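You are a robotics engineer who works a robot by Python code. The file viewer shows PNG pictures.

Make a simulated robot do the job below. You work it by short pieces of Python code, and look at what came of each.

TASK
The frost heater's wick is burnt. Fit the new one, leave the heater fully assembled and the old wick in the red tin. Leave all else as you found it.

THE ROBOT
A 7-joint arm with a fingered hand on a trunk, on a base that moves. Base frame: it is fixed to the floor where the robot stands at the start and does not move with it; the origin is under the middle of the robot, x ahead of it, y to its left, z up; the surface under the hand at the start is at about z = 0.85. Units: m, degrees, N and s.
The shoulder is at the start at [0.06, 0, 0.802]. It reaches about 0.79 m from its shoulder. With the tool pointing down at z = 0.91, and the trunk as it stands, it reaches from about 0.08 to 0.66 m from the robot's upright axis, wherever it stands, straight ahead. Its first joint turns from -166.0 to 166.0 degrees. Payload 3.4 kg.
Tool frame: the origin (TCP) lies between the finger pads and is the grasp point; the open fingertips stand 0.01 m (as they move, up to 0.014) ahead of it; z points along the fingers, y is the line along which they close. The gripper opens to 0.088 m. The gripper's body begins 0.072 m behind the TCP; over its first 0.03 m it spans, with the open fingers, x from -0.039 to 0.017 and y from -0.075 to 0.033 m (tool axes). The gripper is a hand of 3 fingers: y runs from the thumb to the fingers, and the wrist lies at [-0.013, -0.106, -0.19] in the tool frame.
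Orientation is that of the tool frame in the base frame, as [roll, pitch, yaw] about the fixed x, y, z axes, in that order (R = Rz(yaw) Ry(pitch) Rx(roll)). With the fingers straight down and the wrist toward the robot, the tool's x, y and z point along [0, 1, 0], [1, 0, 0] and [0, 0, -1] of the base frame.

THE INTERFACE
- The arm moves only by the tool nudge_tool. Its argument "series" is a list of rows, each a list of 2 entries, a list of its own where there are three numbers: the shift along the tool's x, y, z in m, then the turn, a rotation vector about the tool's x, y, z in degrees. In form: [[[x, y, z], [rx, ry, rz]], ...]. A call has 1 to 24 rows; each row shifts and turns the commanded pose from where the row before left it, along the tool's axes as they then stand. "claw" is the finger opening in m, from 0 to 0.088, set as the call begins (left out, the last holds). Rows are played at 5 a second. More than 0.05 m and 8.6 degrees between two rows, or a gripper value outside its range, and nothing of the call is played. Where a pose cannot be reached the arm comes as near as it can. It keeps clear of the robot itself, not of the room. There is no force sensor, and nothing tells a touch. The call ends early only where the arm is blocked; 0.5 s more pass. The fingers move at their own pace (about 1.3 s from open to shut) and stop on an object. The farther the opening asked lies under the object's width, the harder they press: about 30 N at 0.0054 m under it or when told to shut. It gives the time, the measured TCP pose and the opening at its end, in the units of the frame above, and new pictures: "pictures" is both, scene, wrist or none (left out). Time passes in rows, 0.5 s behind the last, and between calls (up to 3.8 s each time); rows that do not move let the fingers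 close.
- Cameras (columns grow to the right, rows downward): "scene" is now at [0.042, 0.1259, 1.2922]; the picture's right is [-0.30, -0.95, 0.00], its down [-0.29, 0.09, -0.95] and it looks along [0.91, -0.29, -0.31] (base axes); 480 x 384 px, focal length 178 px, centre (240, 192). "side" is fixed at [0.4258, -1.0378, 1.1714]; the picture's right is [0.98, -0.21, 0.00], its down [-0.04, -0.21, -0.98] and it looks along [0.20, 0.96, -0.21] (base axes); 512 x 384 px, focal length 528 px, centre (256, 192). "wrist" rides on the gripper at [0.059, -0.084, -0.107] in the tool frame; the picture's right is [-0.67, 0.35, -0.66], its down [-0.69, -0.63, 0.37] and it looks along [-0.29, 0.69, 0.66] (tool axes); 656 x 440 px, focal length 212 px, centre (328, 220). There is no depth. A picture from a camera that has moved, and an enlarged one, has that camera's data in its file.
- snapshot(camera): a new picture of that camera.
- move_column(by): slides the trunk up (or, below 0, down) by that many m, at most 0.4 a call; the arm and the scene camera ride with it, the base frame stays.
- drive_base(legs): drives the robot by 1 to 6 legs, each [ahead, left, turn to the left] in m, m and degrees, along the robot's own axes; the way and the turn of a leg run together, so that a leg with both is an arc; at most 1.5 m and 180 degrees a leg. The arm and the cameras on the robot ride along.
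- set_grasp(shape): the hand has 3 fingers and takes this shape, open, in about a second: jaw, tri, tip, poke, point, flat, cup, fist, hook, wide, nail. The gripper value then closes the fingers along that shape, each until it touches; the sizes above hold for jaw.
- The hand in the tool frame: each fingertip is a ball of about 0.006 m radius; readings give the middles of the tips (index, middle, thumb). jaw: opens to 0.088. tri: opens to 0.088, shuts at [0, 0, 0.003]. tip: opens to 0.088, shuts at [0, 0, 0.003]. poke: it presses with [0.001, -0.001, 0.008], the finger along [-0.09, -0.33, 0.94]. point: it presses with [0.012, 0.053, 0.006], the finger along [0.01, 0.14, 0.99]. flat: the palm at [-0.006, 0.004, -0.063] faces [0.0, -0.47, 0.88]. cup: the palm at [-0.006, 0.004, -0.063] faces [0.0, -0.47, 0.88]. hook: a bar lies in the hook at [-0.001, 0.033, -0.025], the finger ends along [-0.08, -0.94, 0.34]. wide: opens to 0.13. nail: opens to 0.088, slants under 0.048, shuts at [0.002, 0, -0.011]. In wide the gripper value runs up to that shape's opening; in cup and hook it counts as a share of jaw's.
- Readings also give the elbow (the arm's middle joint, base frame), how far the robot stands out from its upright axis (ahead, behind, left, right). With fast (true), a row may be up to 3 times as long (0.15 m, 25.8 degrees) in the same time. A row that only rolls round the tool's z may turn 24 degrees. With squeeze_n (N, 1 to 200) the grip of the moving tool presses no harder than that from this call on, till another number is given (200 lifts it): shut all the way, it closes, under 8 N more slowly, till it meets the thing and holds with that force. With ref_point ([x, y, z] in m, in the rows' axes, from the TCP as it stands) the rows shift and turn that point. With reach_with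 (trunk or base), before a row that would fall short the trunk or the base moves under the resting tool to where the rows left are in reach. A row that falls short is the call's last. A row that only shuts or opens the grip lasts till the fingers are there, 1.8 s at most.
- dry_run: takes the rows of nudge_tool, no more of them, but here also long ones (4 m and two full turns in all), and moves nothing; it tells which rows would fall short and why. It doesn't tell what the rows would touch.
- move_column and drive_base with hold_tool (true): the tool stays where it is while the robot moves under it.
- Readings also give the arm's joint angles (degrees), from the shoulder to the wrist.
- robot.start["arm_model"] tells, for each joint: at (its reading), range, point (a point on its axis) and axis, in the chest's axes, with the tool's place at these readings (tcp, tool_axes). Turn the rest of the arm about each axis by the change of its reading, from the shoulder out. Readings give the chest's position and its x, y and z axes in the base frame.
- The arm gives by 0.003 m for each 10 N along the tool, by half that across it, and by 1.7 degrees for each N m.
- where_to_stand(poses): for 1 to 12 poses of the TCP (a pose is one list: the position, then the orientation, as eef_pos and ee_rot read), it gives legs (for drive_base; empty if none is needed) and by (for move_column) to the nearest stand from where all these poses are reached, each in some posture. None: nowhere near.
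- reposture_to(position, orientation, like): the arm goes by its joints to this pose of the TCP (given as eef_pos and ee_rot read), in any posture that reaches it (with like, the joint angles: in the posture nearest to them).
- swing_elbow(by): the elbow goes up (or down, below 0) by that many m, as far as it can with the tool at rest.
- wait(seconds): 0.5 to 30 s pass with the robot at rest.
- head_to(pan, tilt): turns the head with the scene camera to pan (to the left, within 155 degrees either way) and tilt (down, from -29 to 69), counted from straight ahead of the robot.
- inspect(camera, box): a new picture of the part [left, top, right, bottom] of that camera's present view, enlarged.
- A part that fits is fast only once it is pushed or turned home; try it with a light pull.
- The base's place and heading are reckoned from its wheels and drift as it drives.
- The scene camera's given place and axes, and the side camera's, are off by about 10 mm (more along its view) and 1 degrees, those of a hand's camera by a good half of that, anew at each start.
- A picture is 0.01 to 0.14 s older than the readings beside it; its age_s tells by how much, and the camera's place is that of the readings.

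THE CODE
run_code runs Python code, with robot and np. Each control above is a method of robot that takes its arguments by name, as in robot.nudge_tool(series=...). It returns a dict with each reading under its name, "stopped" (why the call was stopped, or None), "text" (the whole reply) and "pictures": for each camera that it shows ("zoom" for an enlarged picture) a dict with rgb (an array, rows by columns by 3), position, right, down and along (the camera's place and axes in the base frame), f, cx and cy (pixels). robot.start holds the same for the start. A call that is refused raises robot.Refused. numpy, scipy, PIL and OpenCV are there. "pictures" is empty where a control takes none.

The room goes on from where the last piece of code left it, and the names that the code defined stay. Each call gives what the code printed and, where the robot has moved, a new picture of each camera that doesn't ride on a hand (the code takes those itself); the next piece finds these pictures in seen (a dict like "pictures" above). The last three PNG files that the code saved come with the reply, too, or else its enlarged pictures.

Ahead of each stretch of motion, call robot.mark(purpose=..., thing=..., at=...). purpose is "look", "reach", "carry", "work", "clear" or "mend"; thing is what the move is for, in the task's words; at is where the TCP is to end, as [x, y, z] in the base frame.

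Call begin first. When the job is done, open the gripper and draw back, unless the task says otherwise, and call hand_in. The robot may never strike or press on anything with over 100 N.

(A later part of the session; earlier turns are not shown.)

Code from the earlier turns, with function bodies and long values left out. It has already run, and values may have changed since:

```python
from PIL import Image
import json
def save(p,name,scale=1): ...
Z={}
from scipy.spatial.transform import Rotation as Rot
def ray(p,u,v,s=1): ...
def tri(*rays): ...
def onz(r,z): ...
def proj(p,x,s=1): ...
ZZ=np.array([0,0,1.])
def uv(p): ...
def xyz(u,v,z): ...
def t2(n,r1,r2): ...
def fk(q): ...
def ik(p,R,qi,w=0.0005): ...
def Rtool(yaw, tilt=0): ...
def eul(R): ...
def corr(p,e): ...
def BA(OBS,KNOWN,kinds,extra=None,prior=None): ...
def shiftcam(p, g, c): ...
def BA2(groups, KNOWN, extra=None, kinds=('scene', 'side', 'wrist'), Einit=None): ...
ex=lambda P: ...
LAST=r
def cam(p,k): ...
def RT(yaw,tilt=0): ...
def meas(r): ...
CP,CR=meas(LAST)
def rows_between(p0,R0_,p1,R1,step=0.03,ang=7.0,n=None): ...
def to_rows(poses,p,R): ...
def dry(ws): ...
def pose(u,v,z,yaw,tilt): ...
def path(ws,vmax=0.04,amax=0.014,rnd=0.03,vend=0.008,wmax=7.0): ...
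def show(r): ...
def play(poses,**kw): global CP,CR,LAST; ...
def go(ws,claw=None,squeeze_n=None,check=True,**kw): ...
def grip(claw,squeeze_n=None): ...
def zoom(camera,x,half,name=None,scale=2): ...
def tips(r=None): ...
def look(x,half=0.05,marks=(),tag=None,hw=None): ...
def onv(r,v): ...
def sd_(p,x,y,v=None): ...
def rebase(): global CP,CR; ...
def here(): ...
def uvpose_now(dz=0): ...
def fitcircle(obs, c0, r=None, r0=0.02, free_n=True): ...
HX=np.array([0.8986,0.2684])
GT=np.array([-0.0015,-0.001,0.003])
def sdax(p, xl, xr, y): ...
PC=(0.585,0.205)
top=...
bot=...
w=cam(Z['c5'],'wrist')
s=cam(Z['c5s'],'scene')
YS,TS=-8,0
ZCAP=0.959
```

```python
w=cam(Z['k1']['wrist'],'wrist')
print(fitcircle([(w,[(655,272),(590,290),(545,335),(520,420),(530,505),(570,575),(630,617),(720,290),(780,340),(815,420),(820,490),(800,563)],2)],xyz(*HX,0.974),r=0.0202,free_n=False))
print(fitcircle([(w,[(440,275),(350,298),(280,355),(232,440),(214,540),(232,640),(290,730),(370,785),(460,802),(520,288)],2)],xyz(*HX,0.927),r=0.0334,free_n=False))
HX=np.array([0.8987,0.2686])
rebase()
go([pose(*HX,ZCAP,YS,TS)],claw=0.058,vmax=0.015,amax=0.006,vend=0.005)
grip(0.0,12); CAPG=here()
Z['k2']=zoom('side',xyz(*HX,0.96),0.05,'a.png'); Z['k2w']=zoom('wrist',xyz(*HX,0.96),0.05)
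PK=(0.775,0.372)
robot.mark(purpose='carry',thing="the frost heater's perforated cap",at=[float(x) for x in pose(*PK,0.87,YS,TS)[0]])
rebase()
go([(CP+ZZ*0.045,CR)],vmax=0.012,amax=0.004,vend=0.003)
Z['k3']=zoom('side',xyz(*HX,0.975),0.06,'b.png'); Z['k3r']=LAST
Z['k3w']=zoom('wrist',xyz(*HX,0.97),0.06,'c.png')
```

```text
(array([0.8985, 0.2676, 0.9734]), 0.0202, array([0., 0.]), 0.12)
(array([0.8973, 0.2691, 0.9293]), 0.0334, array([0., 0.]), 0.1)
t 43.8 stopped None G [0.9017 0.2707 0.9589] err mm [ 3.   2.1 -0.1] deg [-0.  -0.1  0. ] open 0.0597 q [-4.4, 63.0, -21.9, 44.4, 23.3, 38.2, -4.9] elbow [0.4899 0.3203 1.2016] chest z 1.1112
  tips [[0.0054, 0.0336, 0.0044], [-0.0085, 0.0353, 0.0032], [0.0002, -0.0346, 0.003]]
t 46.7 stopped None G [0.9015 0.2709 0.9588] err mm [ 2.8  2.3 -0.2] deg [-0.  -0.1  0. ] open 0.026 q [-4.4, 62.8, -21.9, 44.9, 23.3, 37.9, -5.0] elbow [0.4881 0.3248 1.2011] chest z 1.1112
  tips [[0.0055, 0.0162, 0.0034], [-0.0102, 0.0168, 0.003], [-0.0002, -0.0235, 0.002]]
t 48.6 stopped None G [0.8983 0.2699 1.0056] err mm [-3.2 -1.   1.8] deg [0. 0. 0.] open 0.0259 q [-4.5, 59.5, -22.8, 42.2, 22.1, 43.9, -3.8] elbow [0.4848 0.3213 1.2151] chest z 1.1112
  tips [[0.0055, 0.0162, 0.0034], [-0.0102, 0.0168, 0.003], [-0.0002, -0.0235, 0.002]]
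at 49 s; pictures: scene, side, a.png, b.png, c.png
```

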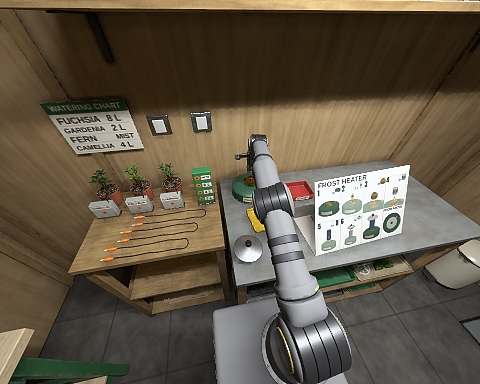

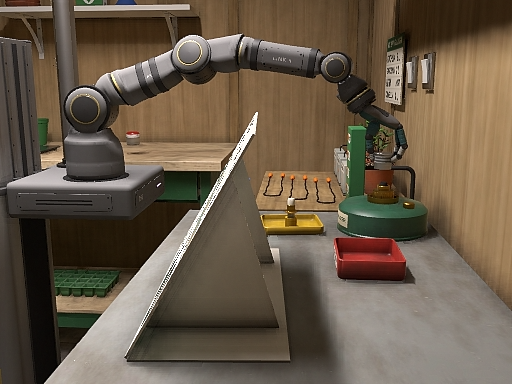

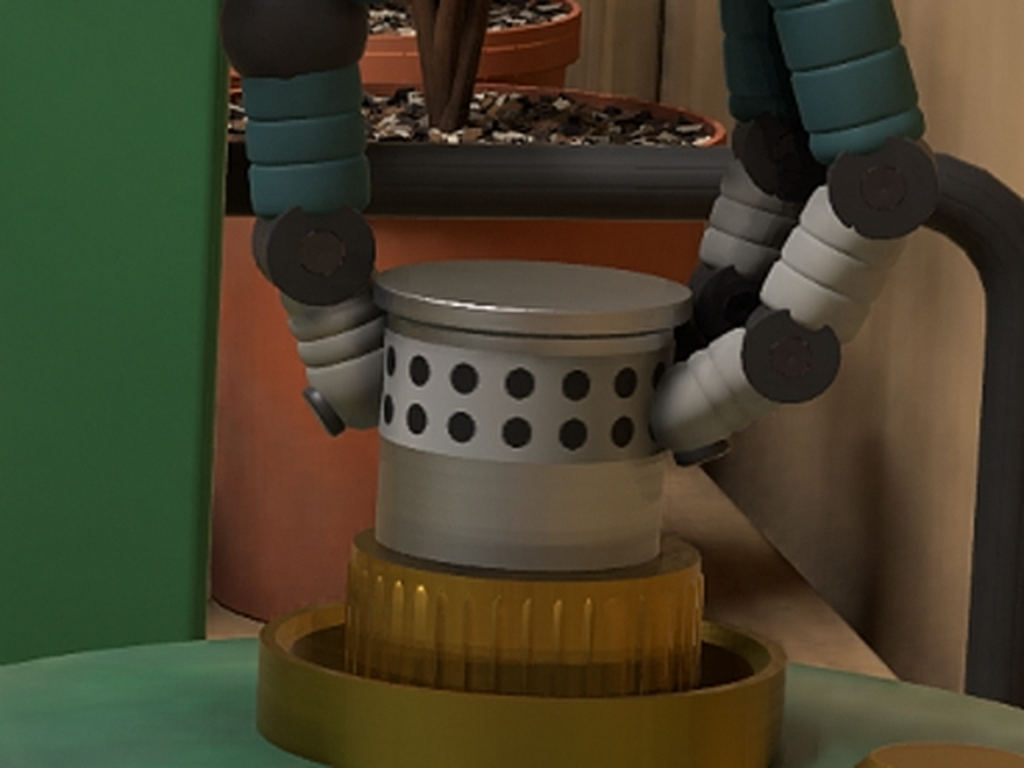

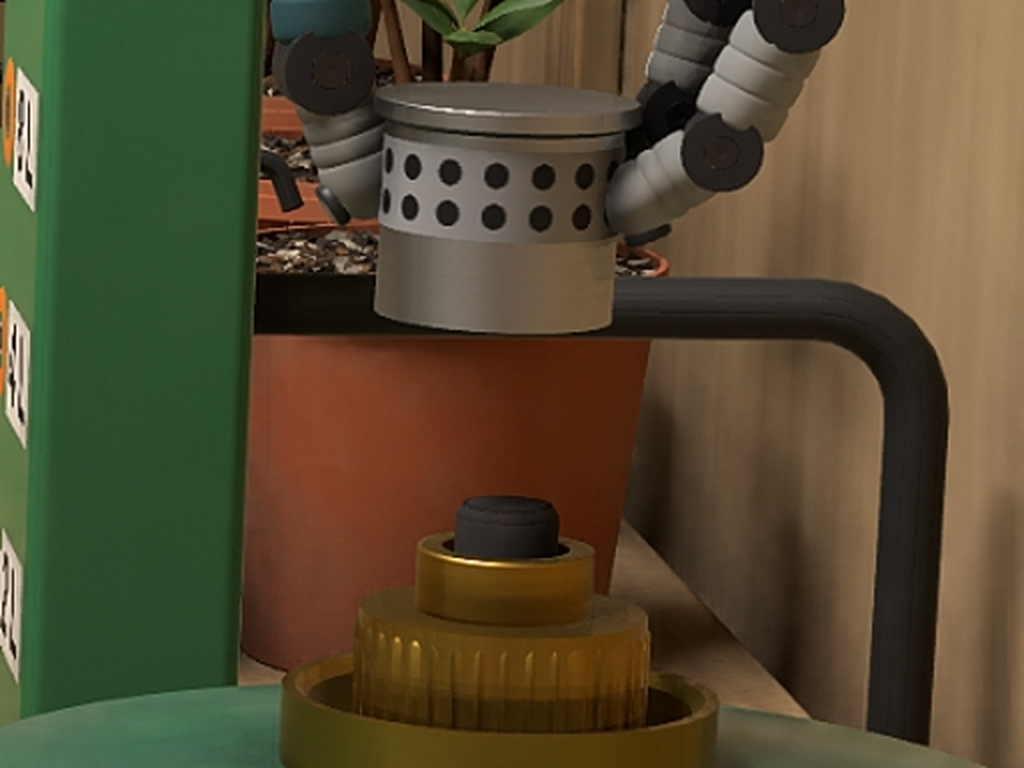

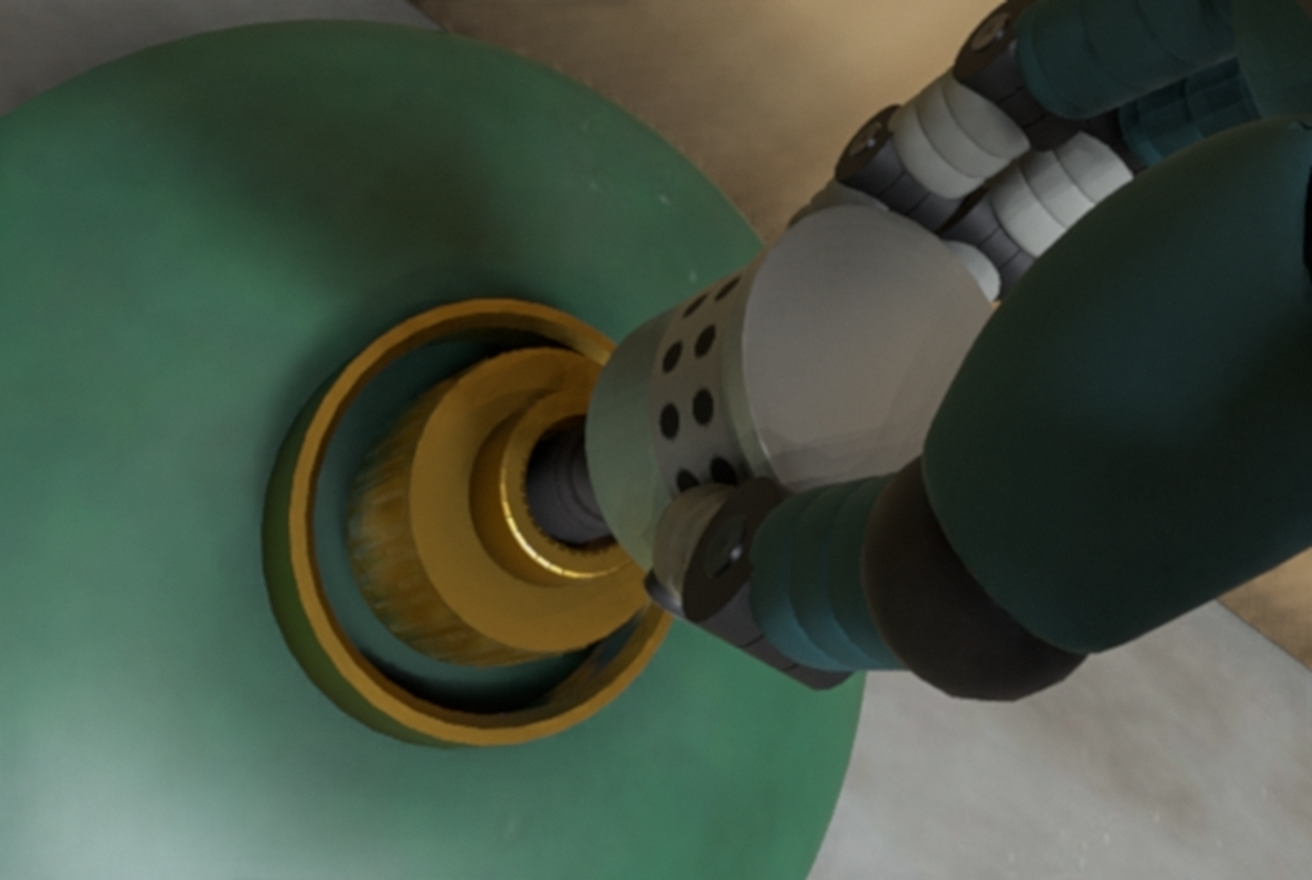

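```python
print('cap before',sdax(Z['k2'],372,692,289),sdax(Z['k2'],377,661,545))
print('cap after',sdax(Z['k3'],376,642,101),sdax(Z['k3'],374,612,316))
print('wick top',sdax(Z['k3'],456,560,505),'neck top',sdax(Z['k3'],417,595,547),'neck bottom',sdax(Z['k3'],415,591,609),'collar top',sdax(Z['k3'],358,650,612))
def cmdpose():
    t=robot.dry_run(series=[[[0,0,0],[0,0,0]]])['text']; a=np.array(json.loads(t.split('(base frame): ')[1].split('\n')[0]))
    p,R=meas(LAST); return uv(a.mean(0)-R@np.mean(LAST['fingertips'],0)+R@GT)
print('cmd',cmdpose(),'meas',here())
w=cam(Z['k3w'],'wrist')
print(fitcircle([(w,[(490,298),(420,313),(350,365),(305,440),(289,525),(305,610),(355,690),(420,734),(490,746),(570,727),(640,675),(560,311)],2)],xyz(*HX,0.927),r=0.0334,free_n=False))
print(fitcircle([(w,[(850,205),(800,217),(762,260),(745,330),(750,400),(770,460),(910,220),(960,260),(992,305)],2)],xyz(*HX,1.02),r=0.0202,free_n=False))
# model check
def fkG(r):
    p,R,_=fk(np.array(r['joint angles'])); c=np.array(r['chest position']); A=np.array(r['chest axes']).T
    return uv(c+A@(p+R@GT))
for k in ('h1','c1','k1'): 
    r=Z[k]['r']; p,R=meas(r); print(fkG(r)-uv(p+R@GT))
print(fkG(LAST)-here())
```

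```text
cap before (array([0.8978, 0.2687, 0.9741]), 0.0201) (array([0.8977, 0.2687, 0.9403]), 0.0179)
cap after (array([0.8959, 0.2687, 1.0202]), 0.02) (array([0.895 , 0.2687, 0.9866]), 0.018)
wick top (array([0.8987, 0.2687, 0.9567]), 0.0079) neck top (array([0.8987, 0.2687, 0.95  ]), 0.0135) neck bottom (array([0.8987, 0.2687, 0.9401]), 0.0134) collar top (array([0.8988, 0.2687, 0.9396]), 0.0222)
cmd [0.9003 0.2702 1.0048] meas [0.8983 0.2699 1.0056]
(array([0.8968, 0.2693, 0.9299]), 0.0334, array([0., 0.]), 0.11)
(array([0.8967, 0.2684, 1.0185]), 0.0202, array([0., 0.]), 0.14)
[ 0.0017 -0.0004 -0.0003]
[0.0016 0.0003 0.0007]
[ 0.0013 -0.0005  0.0001]
[0.0012 0.0003 0.0005]
at 49 s; pictures: scene, side
```

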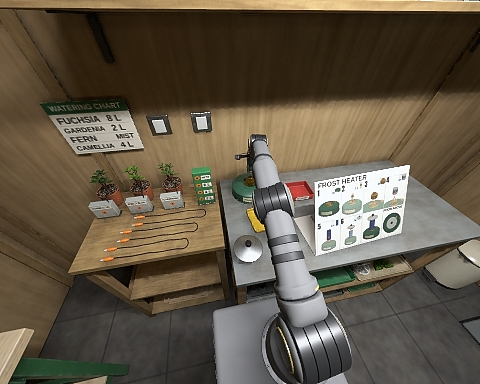

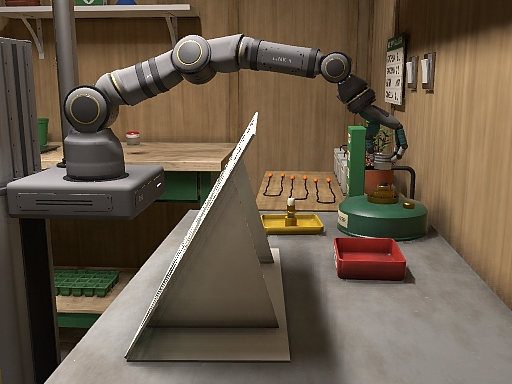

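```python
rng=np.random.default_rng(0)
def sync(n=16):
    """recover the commanded pose from dry runs (nothing moves)"""
    global CP,CR
    t=np.mean(LAST['fingertips'],0); D=[];Y=[]
    base=[np.zeros(3),np.array([0,-0.12,0]),np.array([0,0,-0.12]),np.array([0.12,0,0])]
    for i in range(n):
        d=base[i%4]+rng.uniform(-0.002,0.002,3)
        tx=robot.dry_run(series=[[[float(x) for x in d],[0,0,0]]])['text']
        if '(base frame): ' not in tx: continue
        Y.append(np.array(json.loads(tx.split('(base frame): ')[1].split('\n')[0])).mean(0)); D.append(d+t)
    D=np.array(D);Y=np.array(Y)
    R=Rot.align_vectors(Y-Y.mean(0),D-D.mean(0))[0].as_matrix(); p=Y.mean(0)-R@D.mean(0)
    pm,Rm=meas(LAST)
    print('sync n',len(D),'rms',round(float(np.std(Y-(D@R.T+p)))*1000,2),'cmdG',uv(p+R@GT),'cmd-tracked',np.round(uv(p-CP)*1000,1),np.round(np.degrees(Rot.from_matrix(R@CR.T).as_rotvec()),2),'meas-cmd',np.round(uv(pm-p)*1000,1),np.round(np.degrees(Rot.from_matrix(Rm@R.T).as_rotvec()),2))
    CP,CR=p,R
sync(); sync()
zset=0.8513+(uv(CP+CR@GT)[2]-0.9866); print(zset)
print(dry([pose(0.80,0.35,0.99,YS,TS),pose(*PK,0.94,YS,TS),pose(*PK,zset,YS,TS)]).split('\n')[0])
```

```text
sync n 16 rms 0.21 cmdG [0.9    0.2699 1.0051] cmd-tracked [-1.4 -1.   1.3] [0.   0.15 0.02] meas-cmd [-1.7 -0.   0.5] [-0.   -0.15 -0.02]
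sync n 16 rms 0.22 cmdG [0.9    0.2699 1.0051] cmd-tracked [-0.1  0.   0. ] [-0.11  0.06 -0.01] meas-cmd [-1.7 -0.   0.5] [ 0.1  -0.21 -0.01]
0.869849179628246
every row is in reach
at 49 s; pictures: scene, side
```

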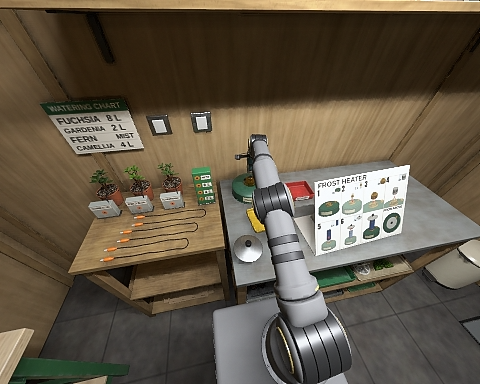

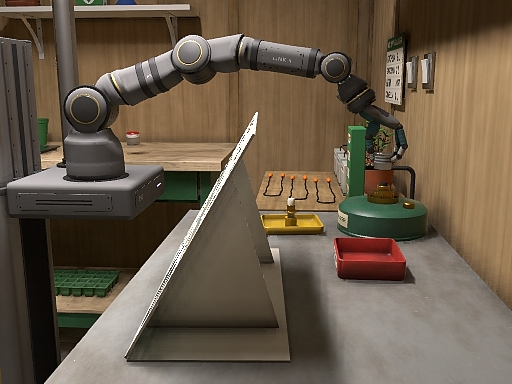

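```python
PK=(0.765,0.375)
go([pose(0.83,0.325,1.0,YS,TS),pose(*PK,0.95,YS,TS),pose(*PK,zset+0.008,YS,TS)],rnd=0.035)
sync()
go([pose(*PK,zset-0.0005,YS,TS)],vmax=0.005,amax=0.002,vend=0.003)
robot.mark(purpose='clear',thing="the frost heater's perforated cap",at=[float(x) for x in CP+ZZ*0.05])
Z['k4w']=zoom('wrist',xyz(*PK,0.87),0.06,'b.png')
grip(0.06)
CAPPOSE=(CP.copy(),CR.copy())
Z['k5w']=zoom('wrist',xyz(*PK,0.87),0.06,'c.png'); Z['k5']=zoom('side',xyz(*PK,0.875),0.05,'a.png')
```

```text
t 51.2 stopped None G [0.7653 0.3765 0.8785] err mm [0.3 1.5 0.7] deg [-0.   0.1 -0. ] open 0.0258 q [-27.1, 42.8, -22.7, 99.7, 18.2, 5.3, 5.4] elbow [0.4299 0.3931 1.2811] chest z 1.1112
  tips [[0.0055, 0.0162, 0.0034], [-0.0102, 0.0168, 0.003], [-0.0002, -0.0235, 0.002]]
sync n 16 rms 0.2 cmdG [0.7651 0.3748 0.8779] cmd-tracked [ 0.1 -0.2  0. ] [ 0.02 -0.08  0.03] meas-cmd [0.3 1.7 0.6] [-0.07  0.21 -0.03]
t 52.3 stopped None G [0.7642 0.3761 0.8706] err mm [-0.8  1.1  1.3] deg [-0.   0.1 -0. ] open 0.0253 q [-26.6, 44.0, -21.9, 99.3, 18.3, 4.3, 5.5] elbow [0.4315 0.3936 1.2751] chest z 1.1112
  tips [[0.0051, 0.0146, 0.0033], [-0.0086, 0.0167, 0.0039], [-0.0009, -0.0246, 0.0029]]
t 53.7 stopped None G [0.7638 0.3759 0.8703] err mm [-1.2  0.9  1. ] deg [-0.   0.1 -0. ] open 0.0616 q [-26.5, 44.0, -21.9, 99.4, 18.3, 4.3, 5.4] elbow [0.4311 0.3962 1.2774] chest z 1.1112
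  tips [[0.0044, 0.035, 0.0041], [-0.0099, 0.0363, 0.0035], [0.0002, -0.0362, 0.0028]]
at 54 s; pictures: scene, side, b.png, c.png, a.png
```

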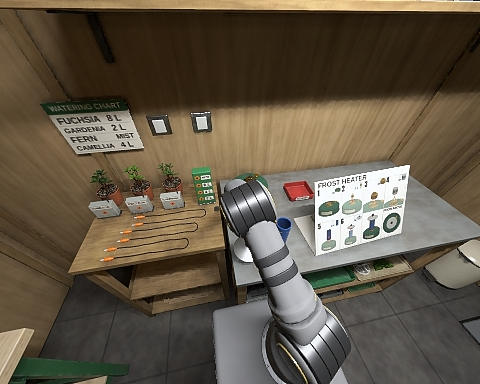

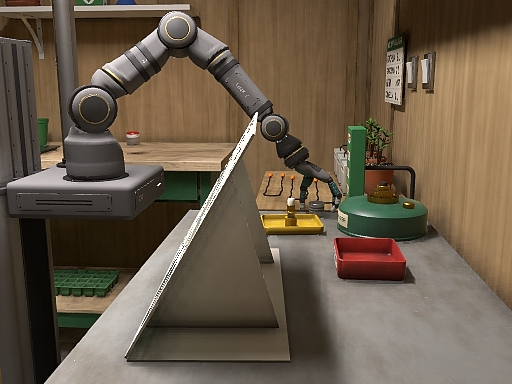

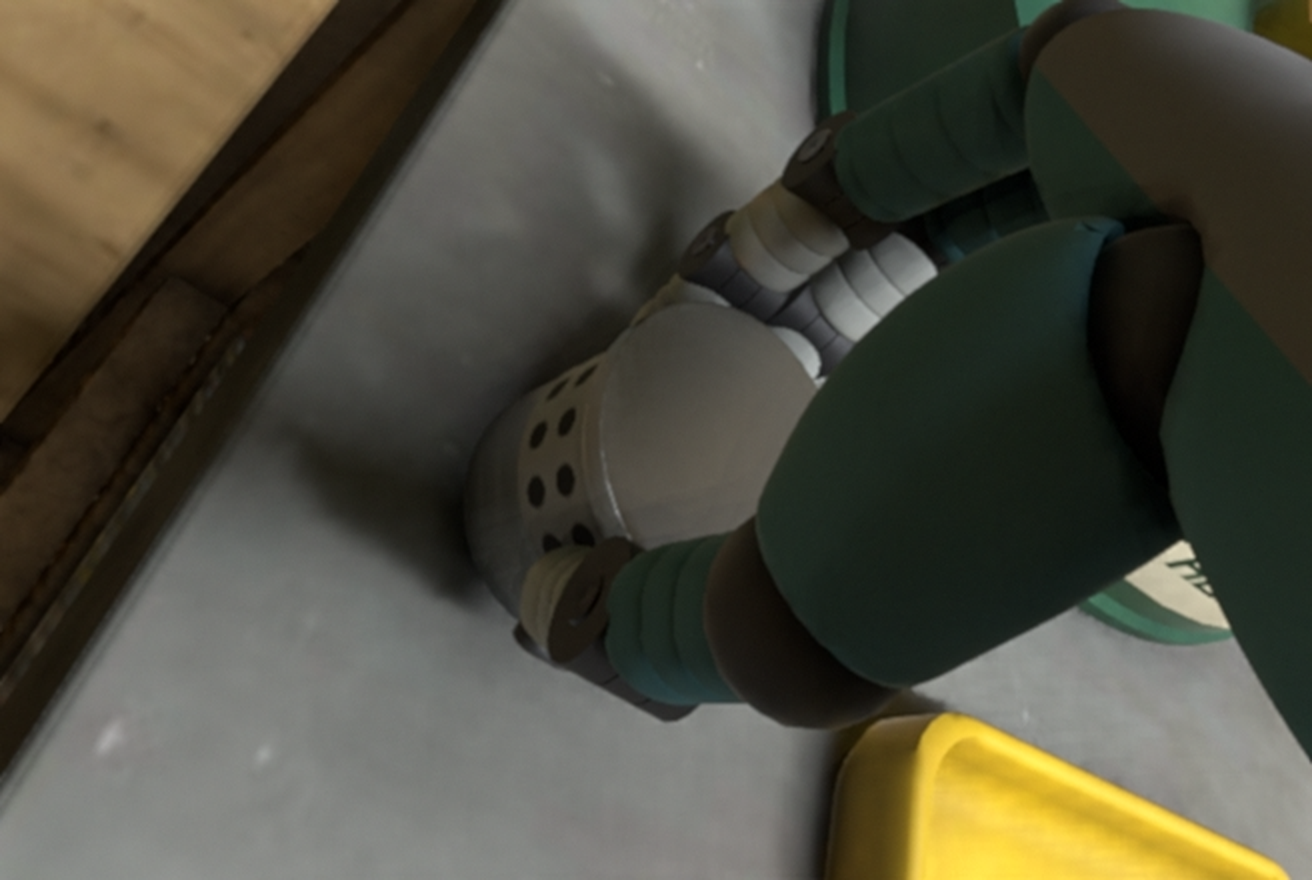

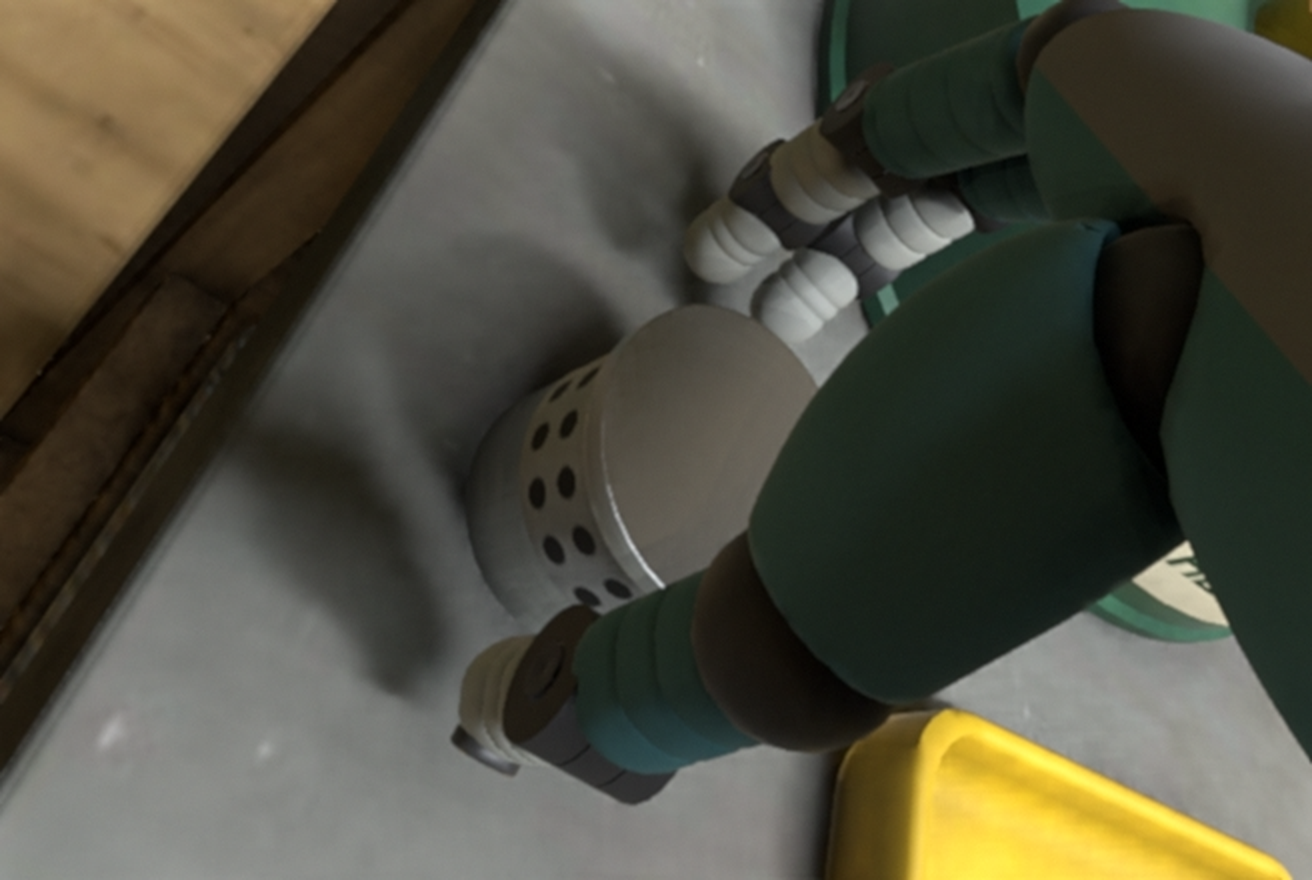

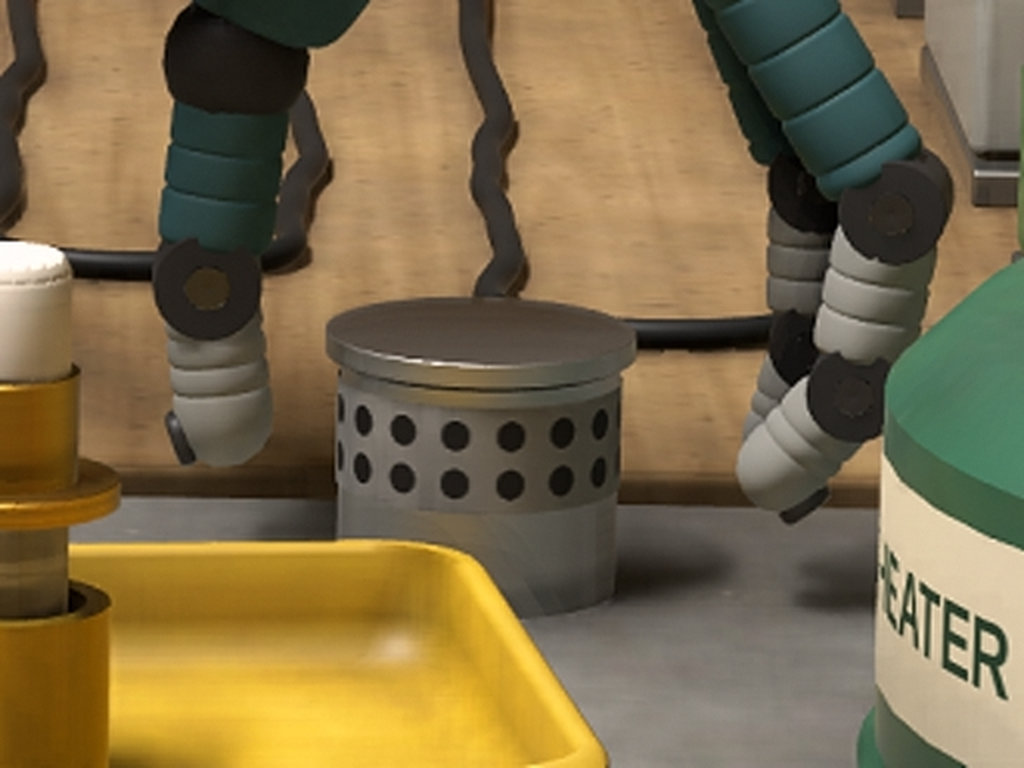

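```python
w=cam(Z['k5w'],'wrist')
print(fitcircle([(w,[(697,304),(650,320),(615,358),(602,420),(610,490),(635,548),(660,580),(750,319),(795,355),(818,388)],2)],xyz(*PK,0.885),r=0.0202,free_n=False))
print(sd_(Z['k5'],482,332,0.375))
ZCO=0.9342
robot.mark(purpose='reach',thing="the frost heater's knurled collar",at=[float(x) for x in pose(*HX,ZCO,YS,TS)[0]])
go([pose(*PK,0.975,YS,TS),pose(*HX,0.995,YS,TS),pose(*HX,0.952,YS,TS)],claw=0.064,rnd=0.035)
look(xyz(*HX,0.945),0.045,[xyz(*HX,0.9567)],'n1');
```

```text
(array([0.761 , 0.3725, 0.8837]), 0.0202, array([0., 0.]), 0.13)
[0.7601 0.375  0.8847]
t 56.4 stopped None G [0.8991 0.2677 0.9539] err mm [ 0.4 -0.9  1.9] deg [-0.   0.2 -0. ] open 0.065 q [-4.7, 63.2, -22.3, 45.7, 24.4, 37.3, -5.9] elbow [0.4907 0.3216 1.2028] chest z 1.111
  tips [[0.0051, 0.0372, 0.004], [-0.0105, 0.0376, 0.0032], [-0.0006, -0.0379, 0.0032]]
at 56 s; pictures: scene, side, a.png, b.png, c.png
```

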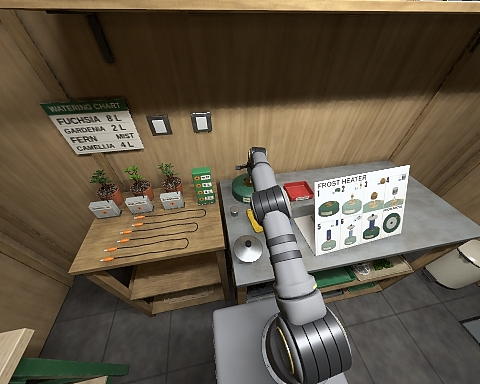

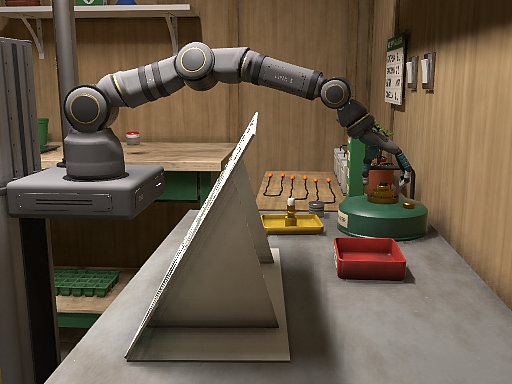

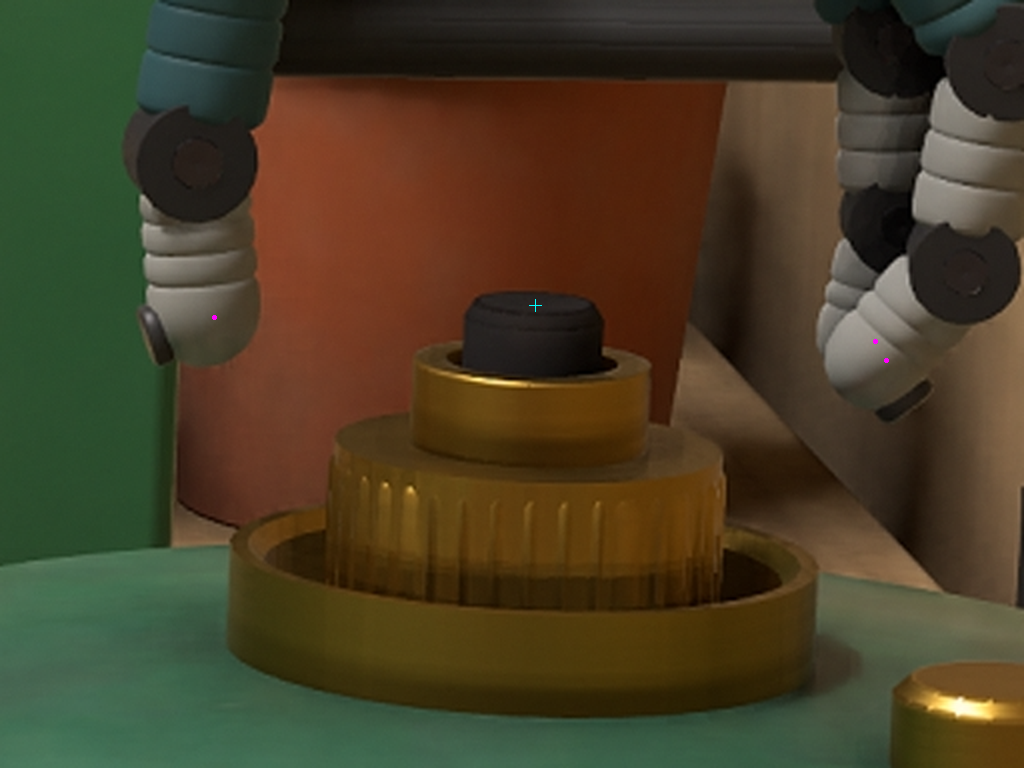

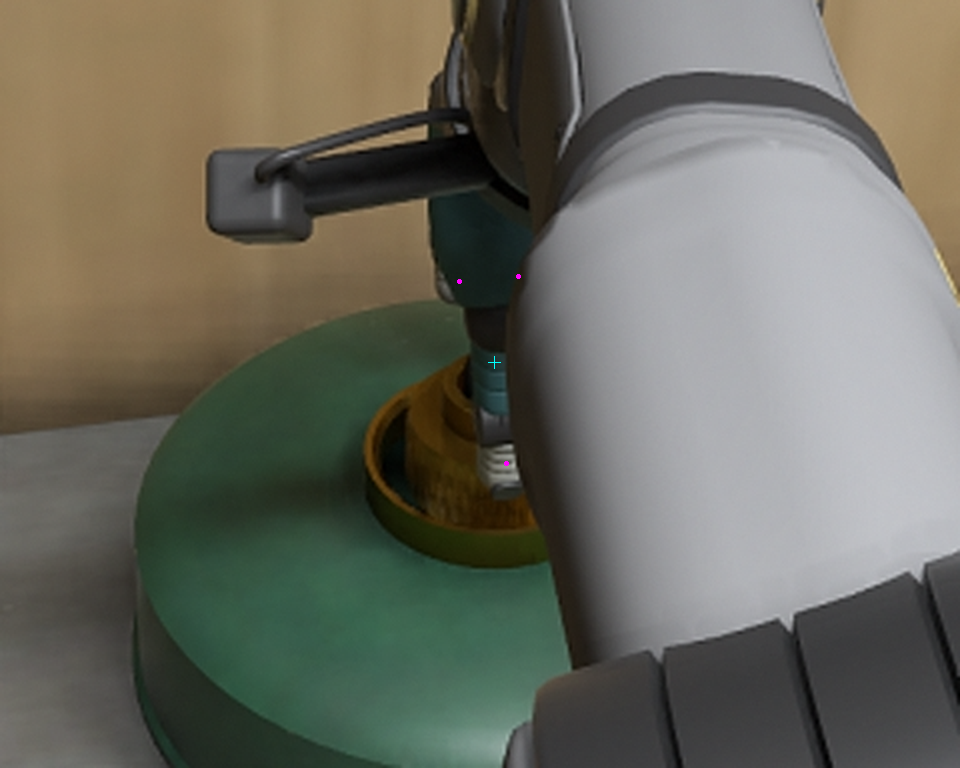

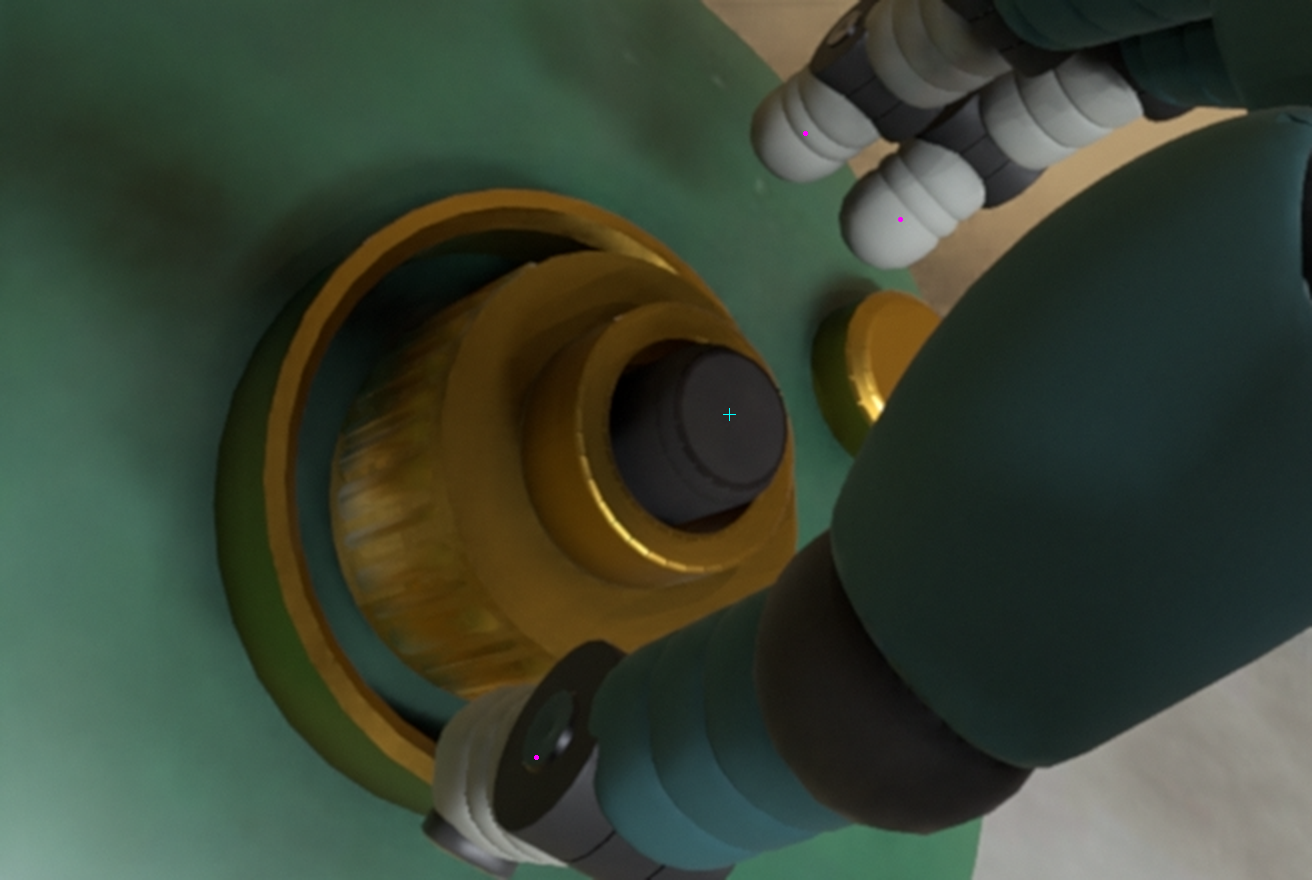

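```python
ZCO=0.9338
go([pose(HX[0]-0.0005,HX[1],ZCO,YS,TS)],vmax=0.008,amax=0.004,vend=0.004)
grip(0.0,12)
Z['n2']=zoom('side',xyz(*HX,0.945),0.045,'a.png'); Z['n2w']=zoom('wrist',xyz(*HX,0.94),0.05)
robot.mark(purpose='work',thing="the frost heater's knurled collar",at=[float(x) for x in CP+ZZ*0.008])
go([(CP+ZZ*0.008,CR)],vmax=0.003,amax=0.001,vend=0.002)
Z['n3']=zoom('side',xyz(*HX,0.945),0.045,'b.png'); Z['n3w']=zoom('wrist',xyz(*HX,0.94),0.05,'c.png')
```

```text
t 57.7 stopped None G [0.8984 0.2698 0.9329] err mm [ 0.2  1.2 -0.9] deg [-0.   0.2 -0. ] open 0.065 q [-4.8, 64.2, -21.7, 47.5, 24.6, 34.5, -6.3] elbow [0.4901 0.3245 1.1943] chest z 1.111
  tips [[0.0051, 0.0372, 0.004], [-0.0105, 0.0376, 0.0032], [-0.0006, -0.0379, 0.0032]]
t 59.7 stopped None G [0.9001 0.2698 0.9343] err mm [1.9 1.2 0.5] deg [-0.   0.2 -0. ] open 0.036 q [-4.8, 64.4, -21.7, 47.1, 24.6, 34.7, -6.2] elbow [0.4934 0.3232 1.1942] chest z 1.111
  tips [[0.0047, 0.024, 0.0034], [-0.0096, 0.0247, 0.0032], [0.0004, -0.0248, 0.0027]]
t 61.2 stopped None G [0.8999 0.2704 0.9376] err mm [ 1.7  1.8 -4.2] deg [-0.   0.2 -0. ] open 0.0323 q [-4.8, 64.0, -21.8, 46.9, 24.4, 35.3, -6.1] elbow [0.4944 0.3206 1.198 ] chest z 1.1112
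  tips [[0.005, 0.0227, 0.0042], [-0.0092, 0.024, 0.0038], [0.0004, -0.0248, 0.0027]]
at 61 s; pictures: scene, side, a.png, b.png, c.png
```

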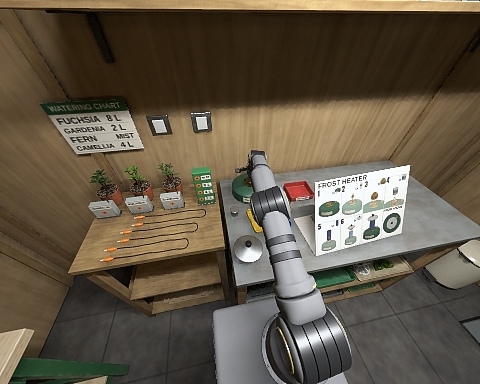

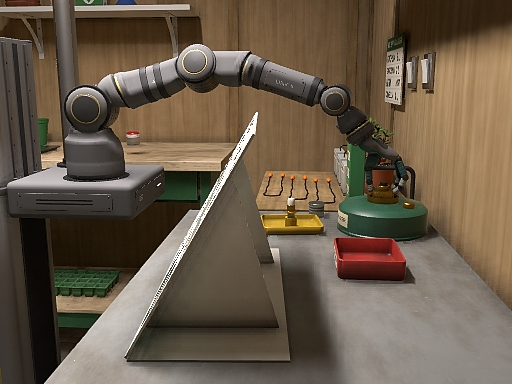

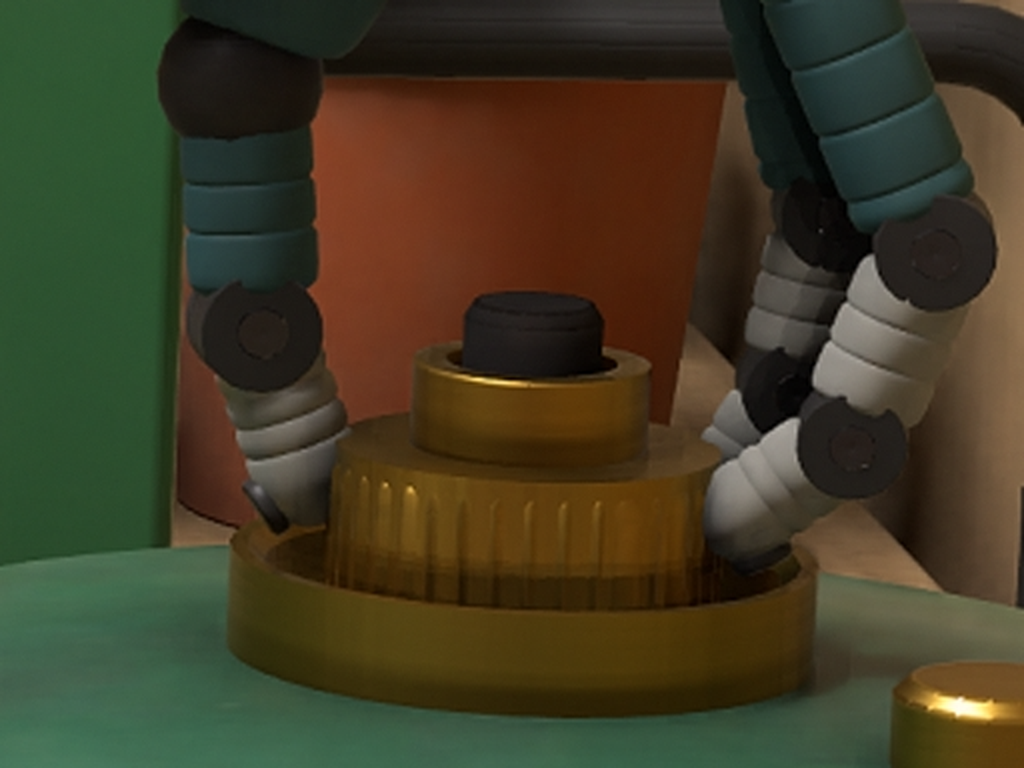

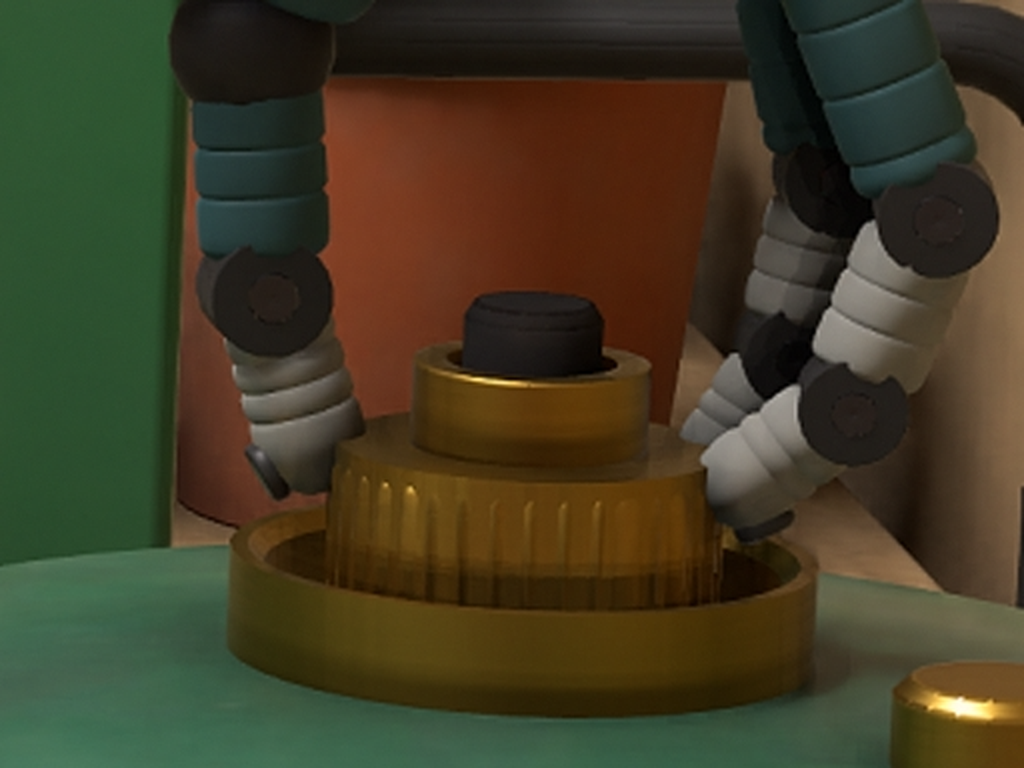

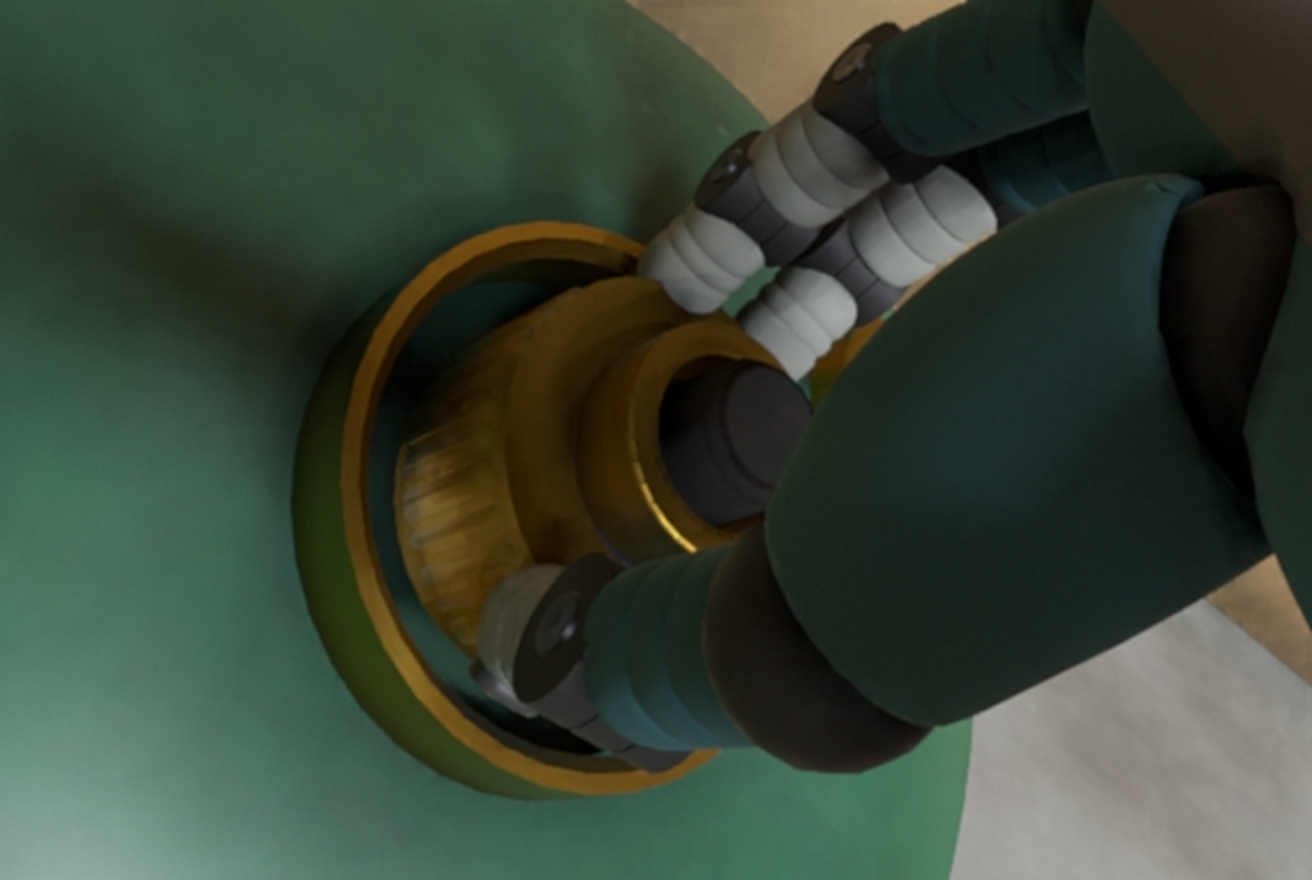

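```python
for y in (-55,-50,-45,-40,-35,15,20,25,30,35):
    print(y,dry([pose(*HX,ZCO,y,0),pose(*HX,ZCO+0.012,y,0)]).split('\n')[0][:110])
```

```text
-55 would fall short: row 1, 2 (row 1: the arm is stretched; short by 0.002 m and 8.0 degrees; no clear posture re
-50 would fall short: row 2 (row 2: the arm is stretched; short by 0.01 m and 2.0 degrees; no clear posture reache
-45 every row is in reach
-40 every row is in reach
-35 every row is in reach
15 every row is in reach
20 every row is in reach
25 every row is in reach
30 would fall short: row 1, 2 (row 1: the arm is stretched; short by 0.001 m and 3.0 degrees; no clear posture re
35 would fall short: row 1, 2 (row 1: the arm is stretched; short by 0.002 m and 8.0 degrees; no clear posture re
at 61 s; pictures: scene, side
```

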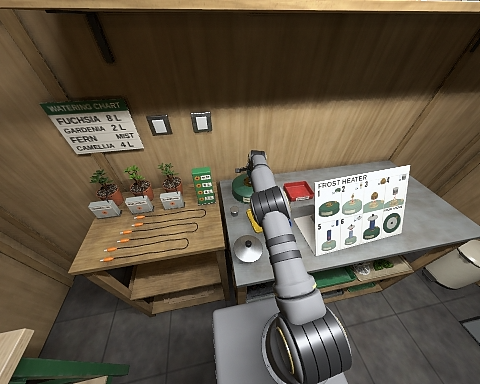

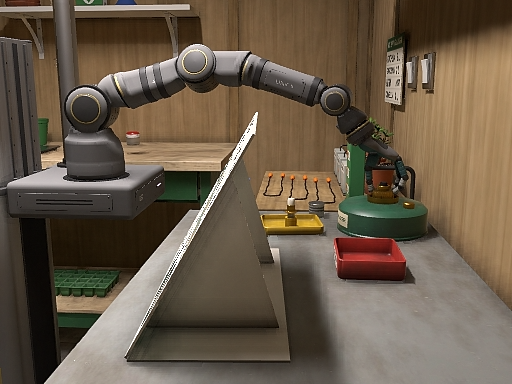

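```python
def arc(y0,y1,z0,z1,step=7.0,c=None,ease=True):
    c=HX if c is None else c
    for n in range(1,30):
        st=np.array([min(step,3+2.5*i,3+2.5*(n-1-i)) for i in range(n)]) if ease else np.full(n,step)
        if st.sum()>=abs(y1-y0)-1e-6: break
    return [pose(*c,z0+(z1-z0)*s,y0+(y1-y0)*s,0) for s in np.cumsum(st)/st.sum()]
ZCO=0.9336
ps=[pose(HX[0]-0.0005,HX[1],0.9385,YS,0)]*2+arc(YS,-42,0.9385,ZCO)
play(ps,claw=0.058)
Z['n4']=zoom('side',xyz(*HX,0.945),0.045,'a.png')
grip(0.0,25)
Z['n5']=zoom('side',xyz(*HX,0.945),0.045); Z['n5t']=zoom('side',xyz(*HX,0.91),0.08)
play(arc(-42,-20,ZCO,ZCO,step=5))
Z['n6']=zoom('side',xyz(*HX,0.945),0.045,'b.png'); Z['n6t']=zoom('side',xyz(*HX,0.91),0.08)
Image.fromarray(np.vstack([Z['n5t']['rgb'],Z['n6t']['rgb']])).resize((768,1152),Image.LANCZOS).save('c.png')
```

```text
t 63.6 stopped None G [0.8993 0.2683 0.9352] err mm [ 0.6 -0.2  1.6] deg [-0.   0.2 -0. ] open 0.0586 q [-12.1, 77.4, -44.2, 28.0, 17.9, 53.4, 45.0] elbow [0.4996 0.3463 1.1437] chest z 1.1118
  tips [[0.006, 0.0352, 0.0041], [-0.0088, 0.0349, 0.0027], [-0.0001, -0.0361, 0.002]]
t 65.0 stopped None G [0.8997 0.2682 0.935 ] err mm [ 1.  -0.4  1.4] deg [ 0.   0.1 -0. ] open 0.038 q [-12.0, 77.4, -44.2, 27.9, 17.9, 53.4, 44.9] elbow [0.4996 0.3463 1.1437] chest z 1.1118
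  tips [[0.005, 0.0241, 0.0036], [-0.01, 0.0248, 0.0028], [-0.0002, -0.0268, 0.0017]]
t 66.9 stopped None G [0.8992 0.2692 0.9333] err mm [ 0.5  0.6 -0.3] deg [0.3 0.  0.2] open 0.0334 q [-9.9, 66.7, -30.4, 45.5, 21.4, 37.0, 12.4] elbow [0.4941 0.3433 1.1897] chest z 1.1118
  tips [[0.0063, 0.0235, 0.0033], [-0.0088, 0.0252, 0.0029], [0.0009, -0.0245, 0.0022]]
at 67 s; pictures: scene, side, a.png, b.png, c.png
```

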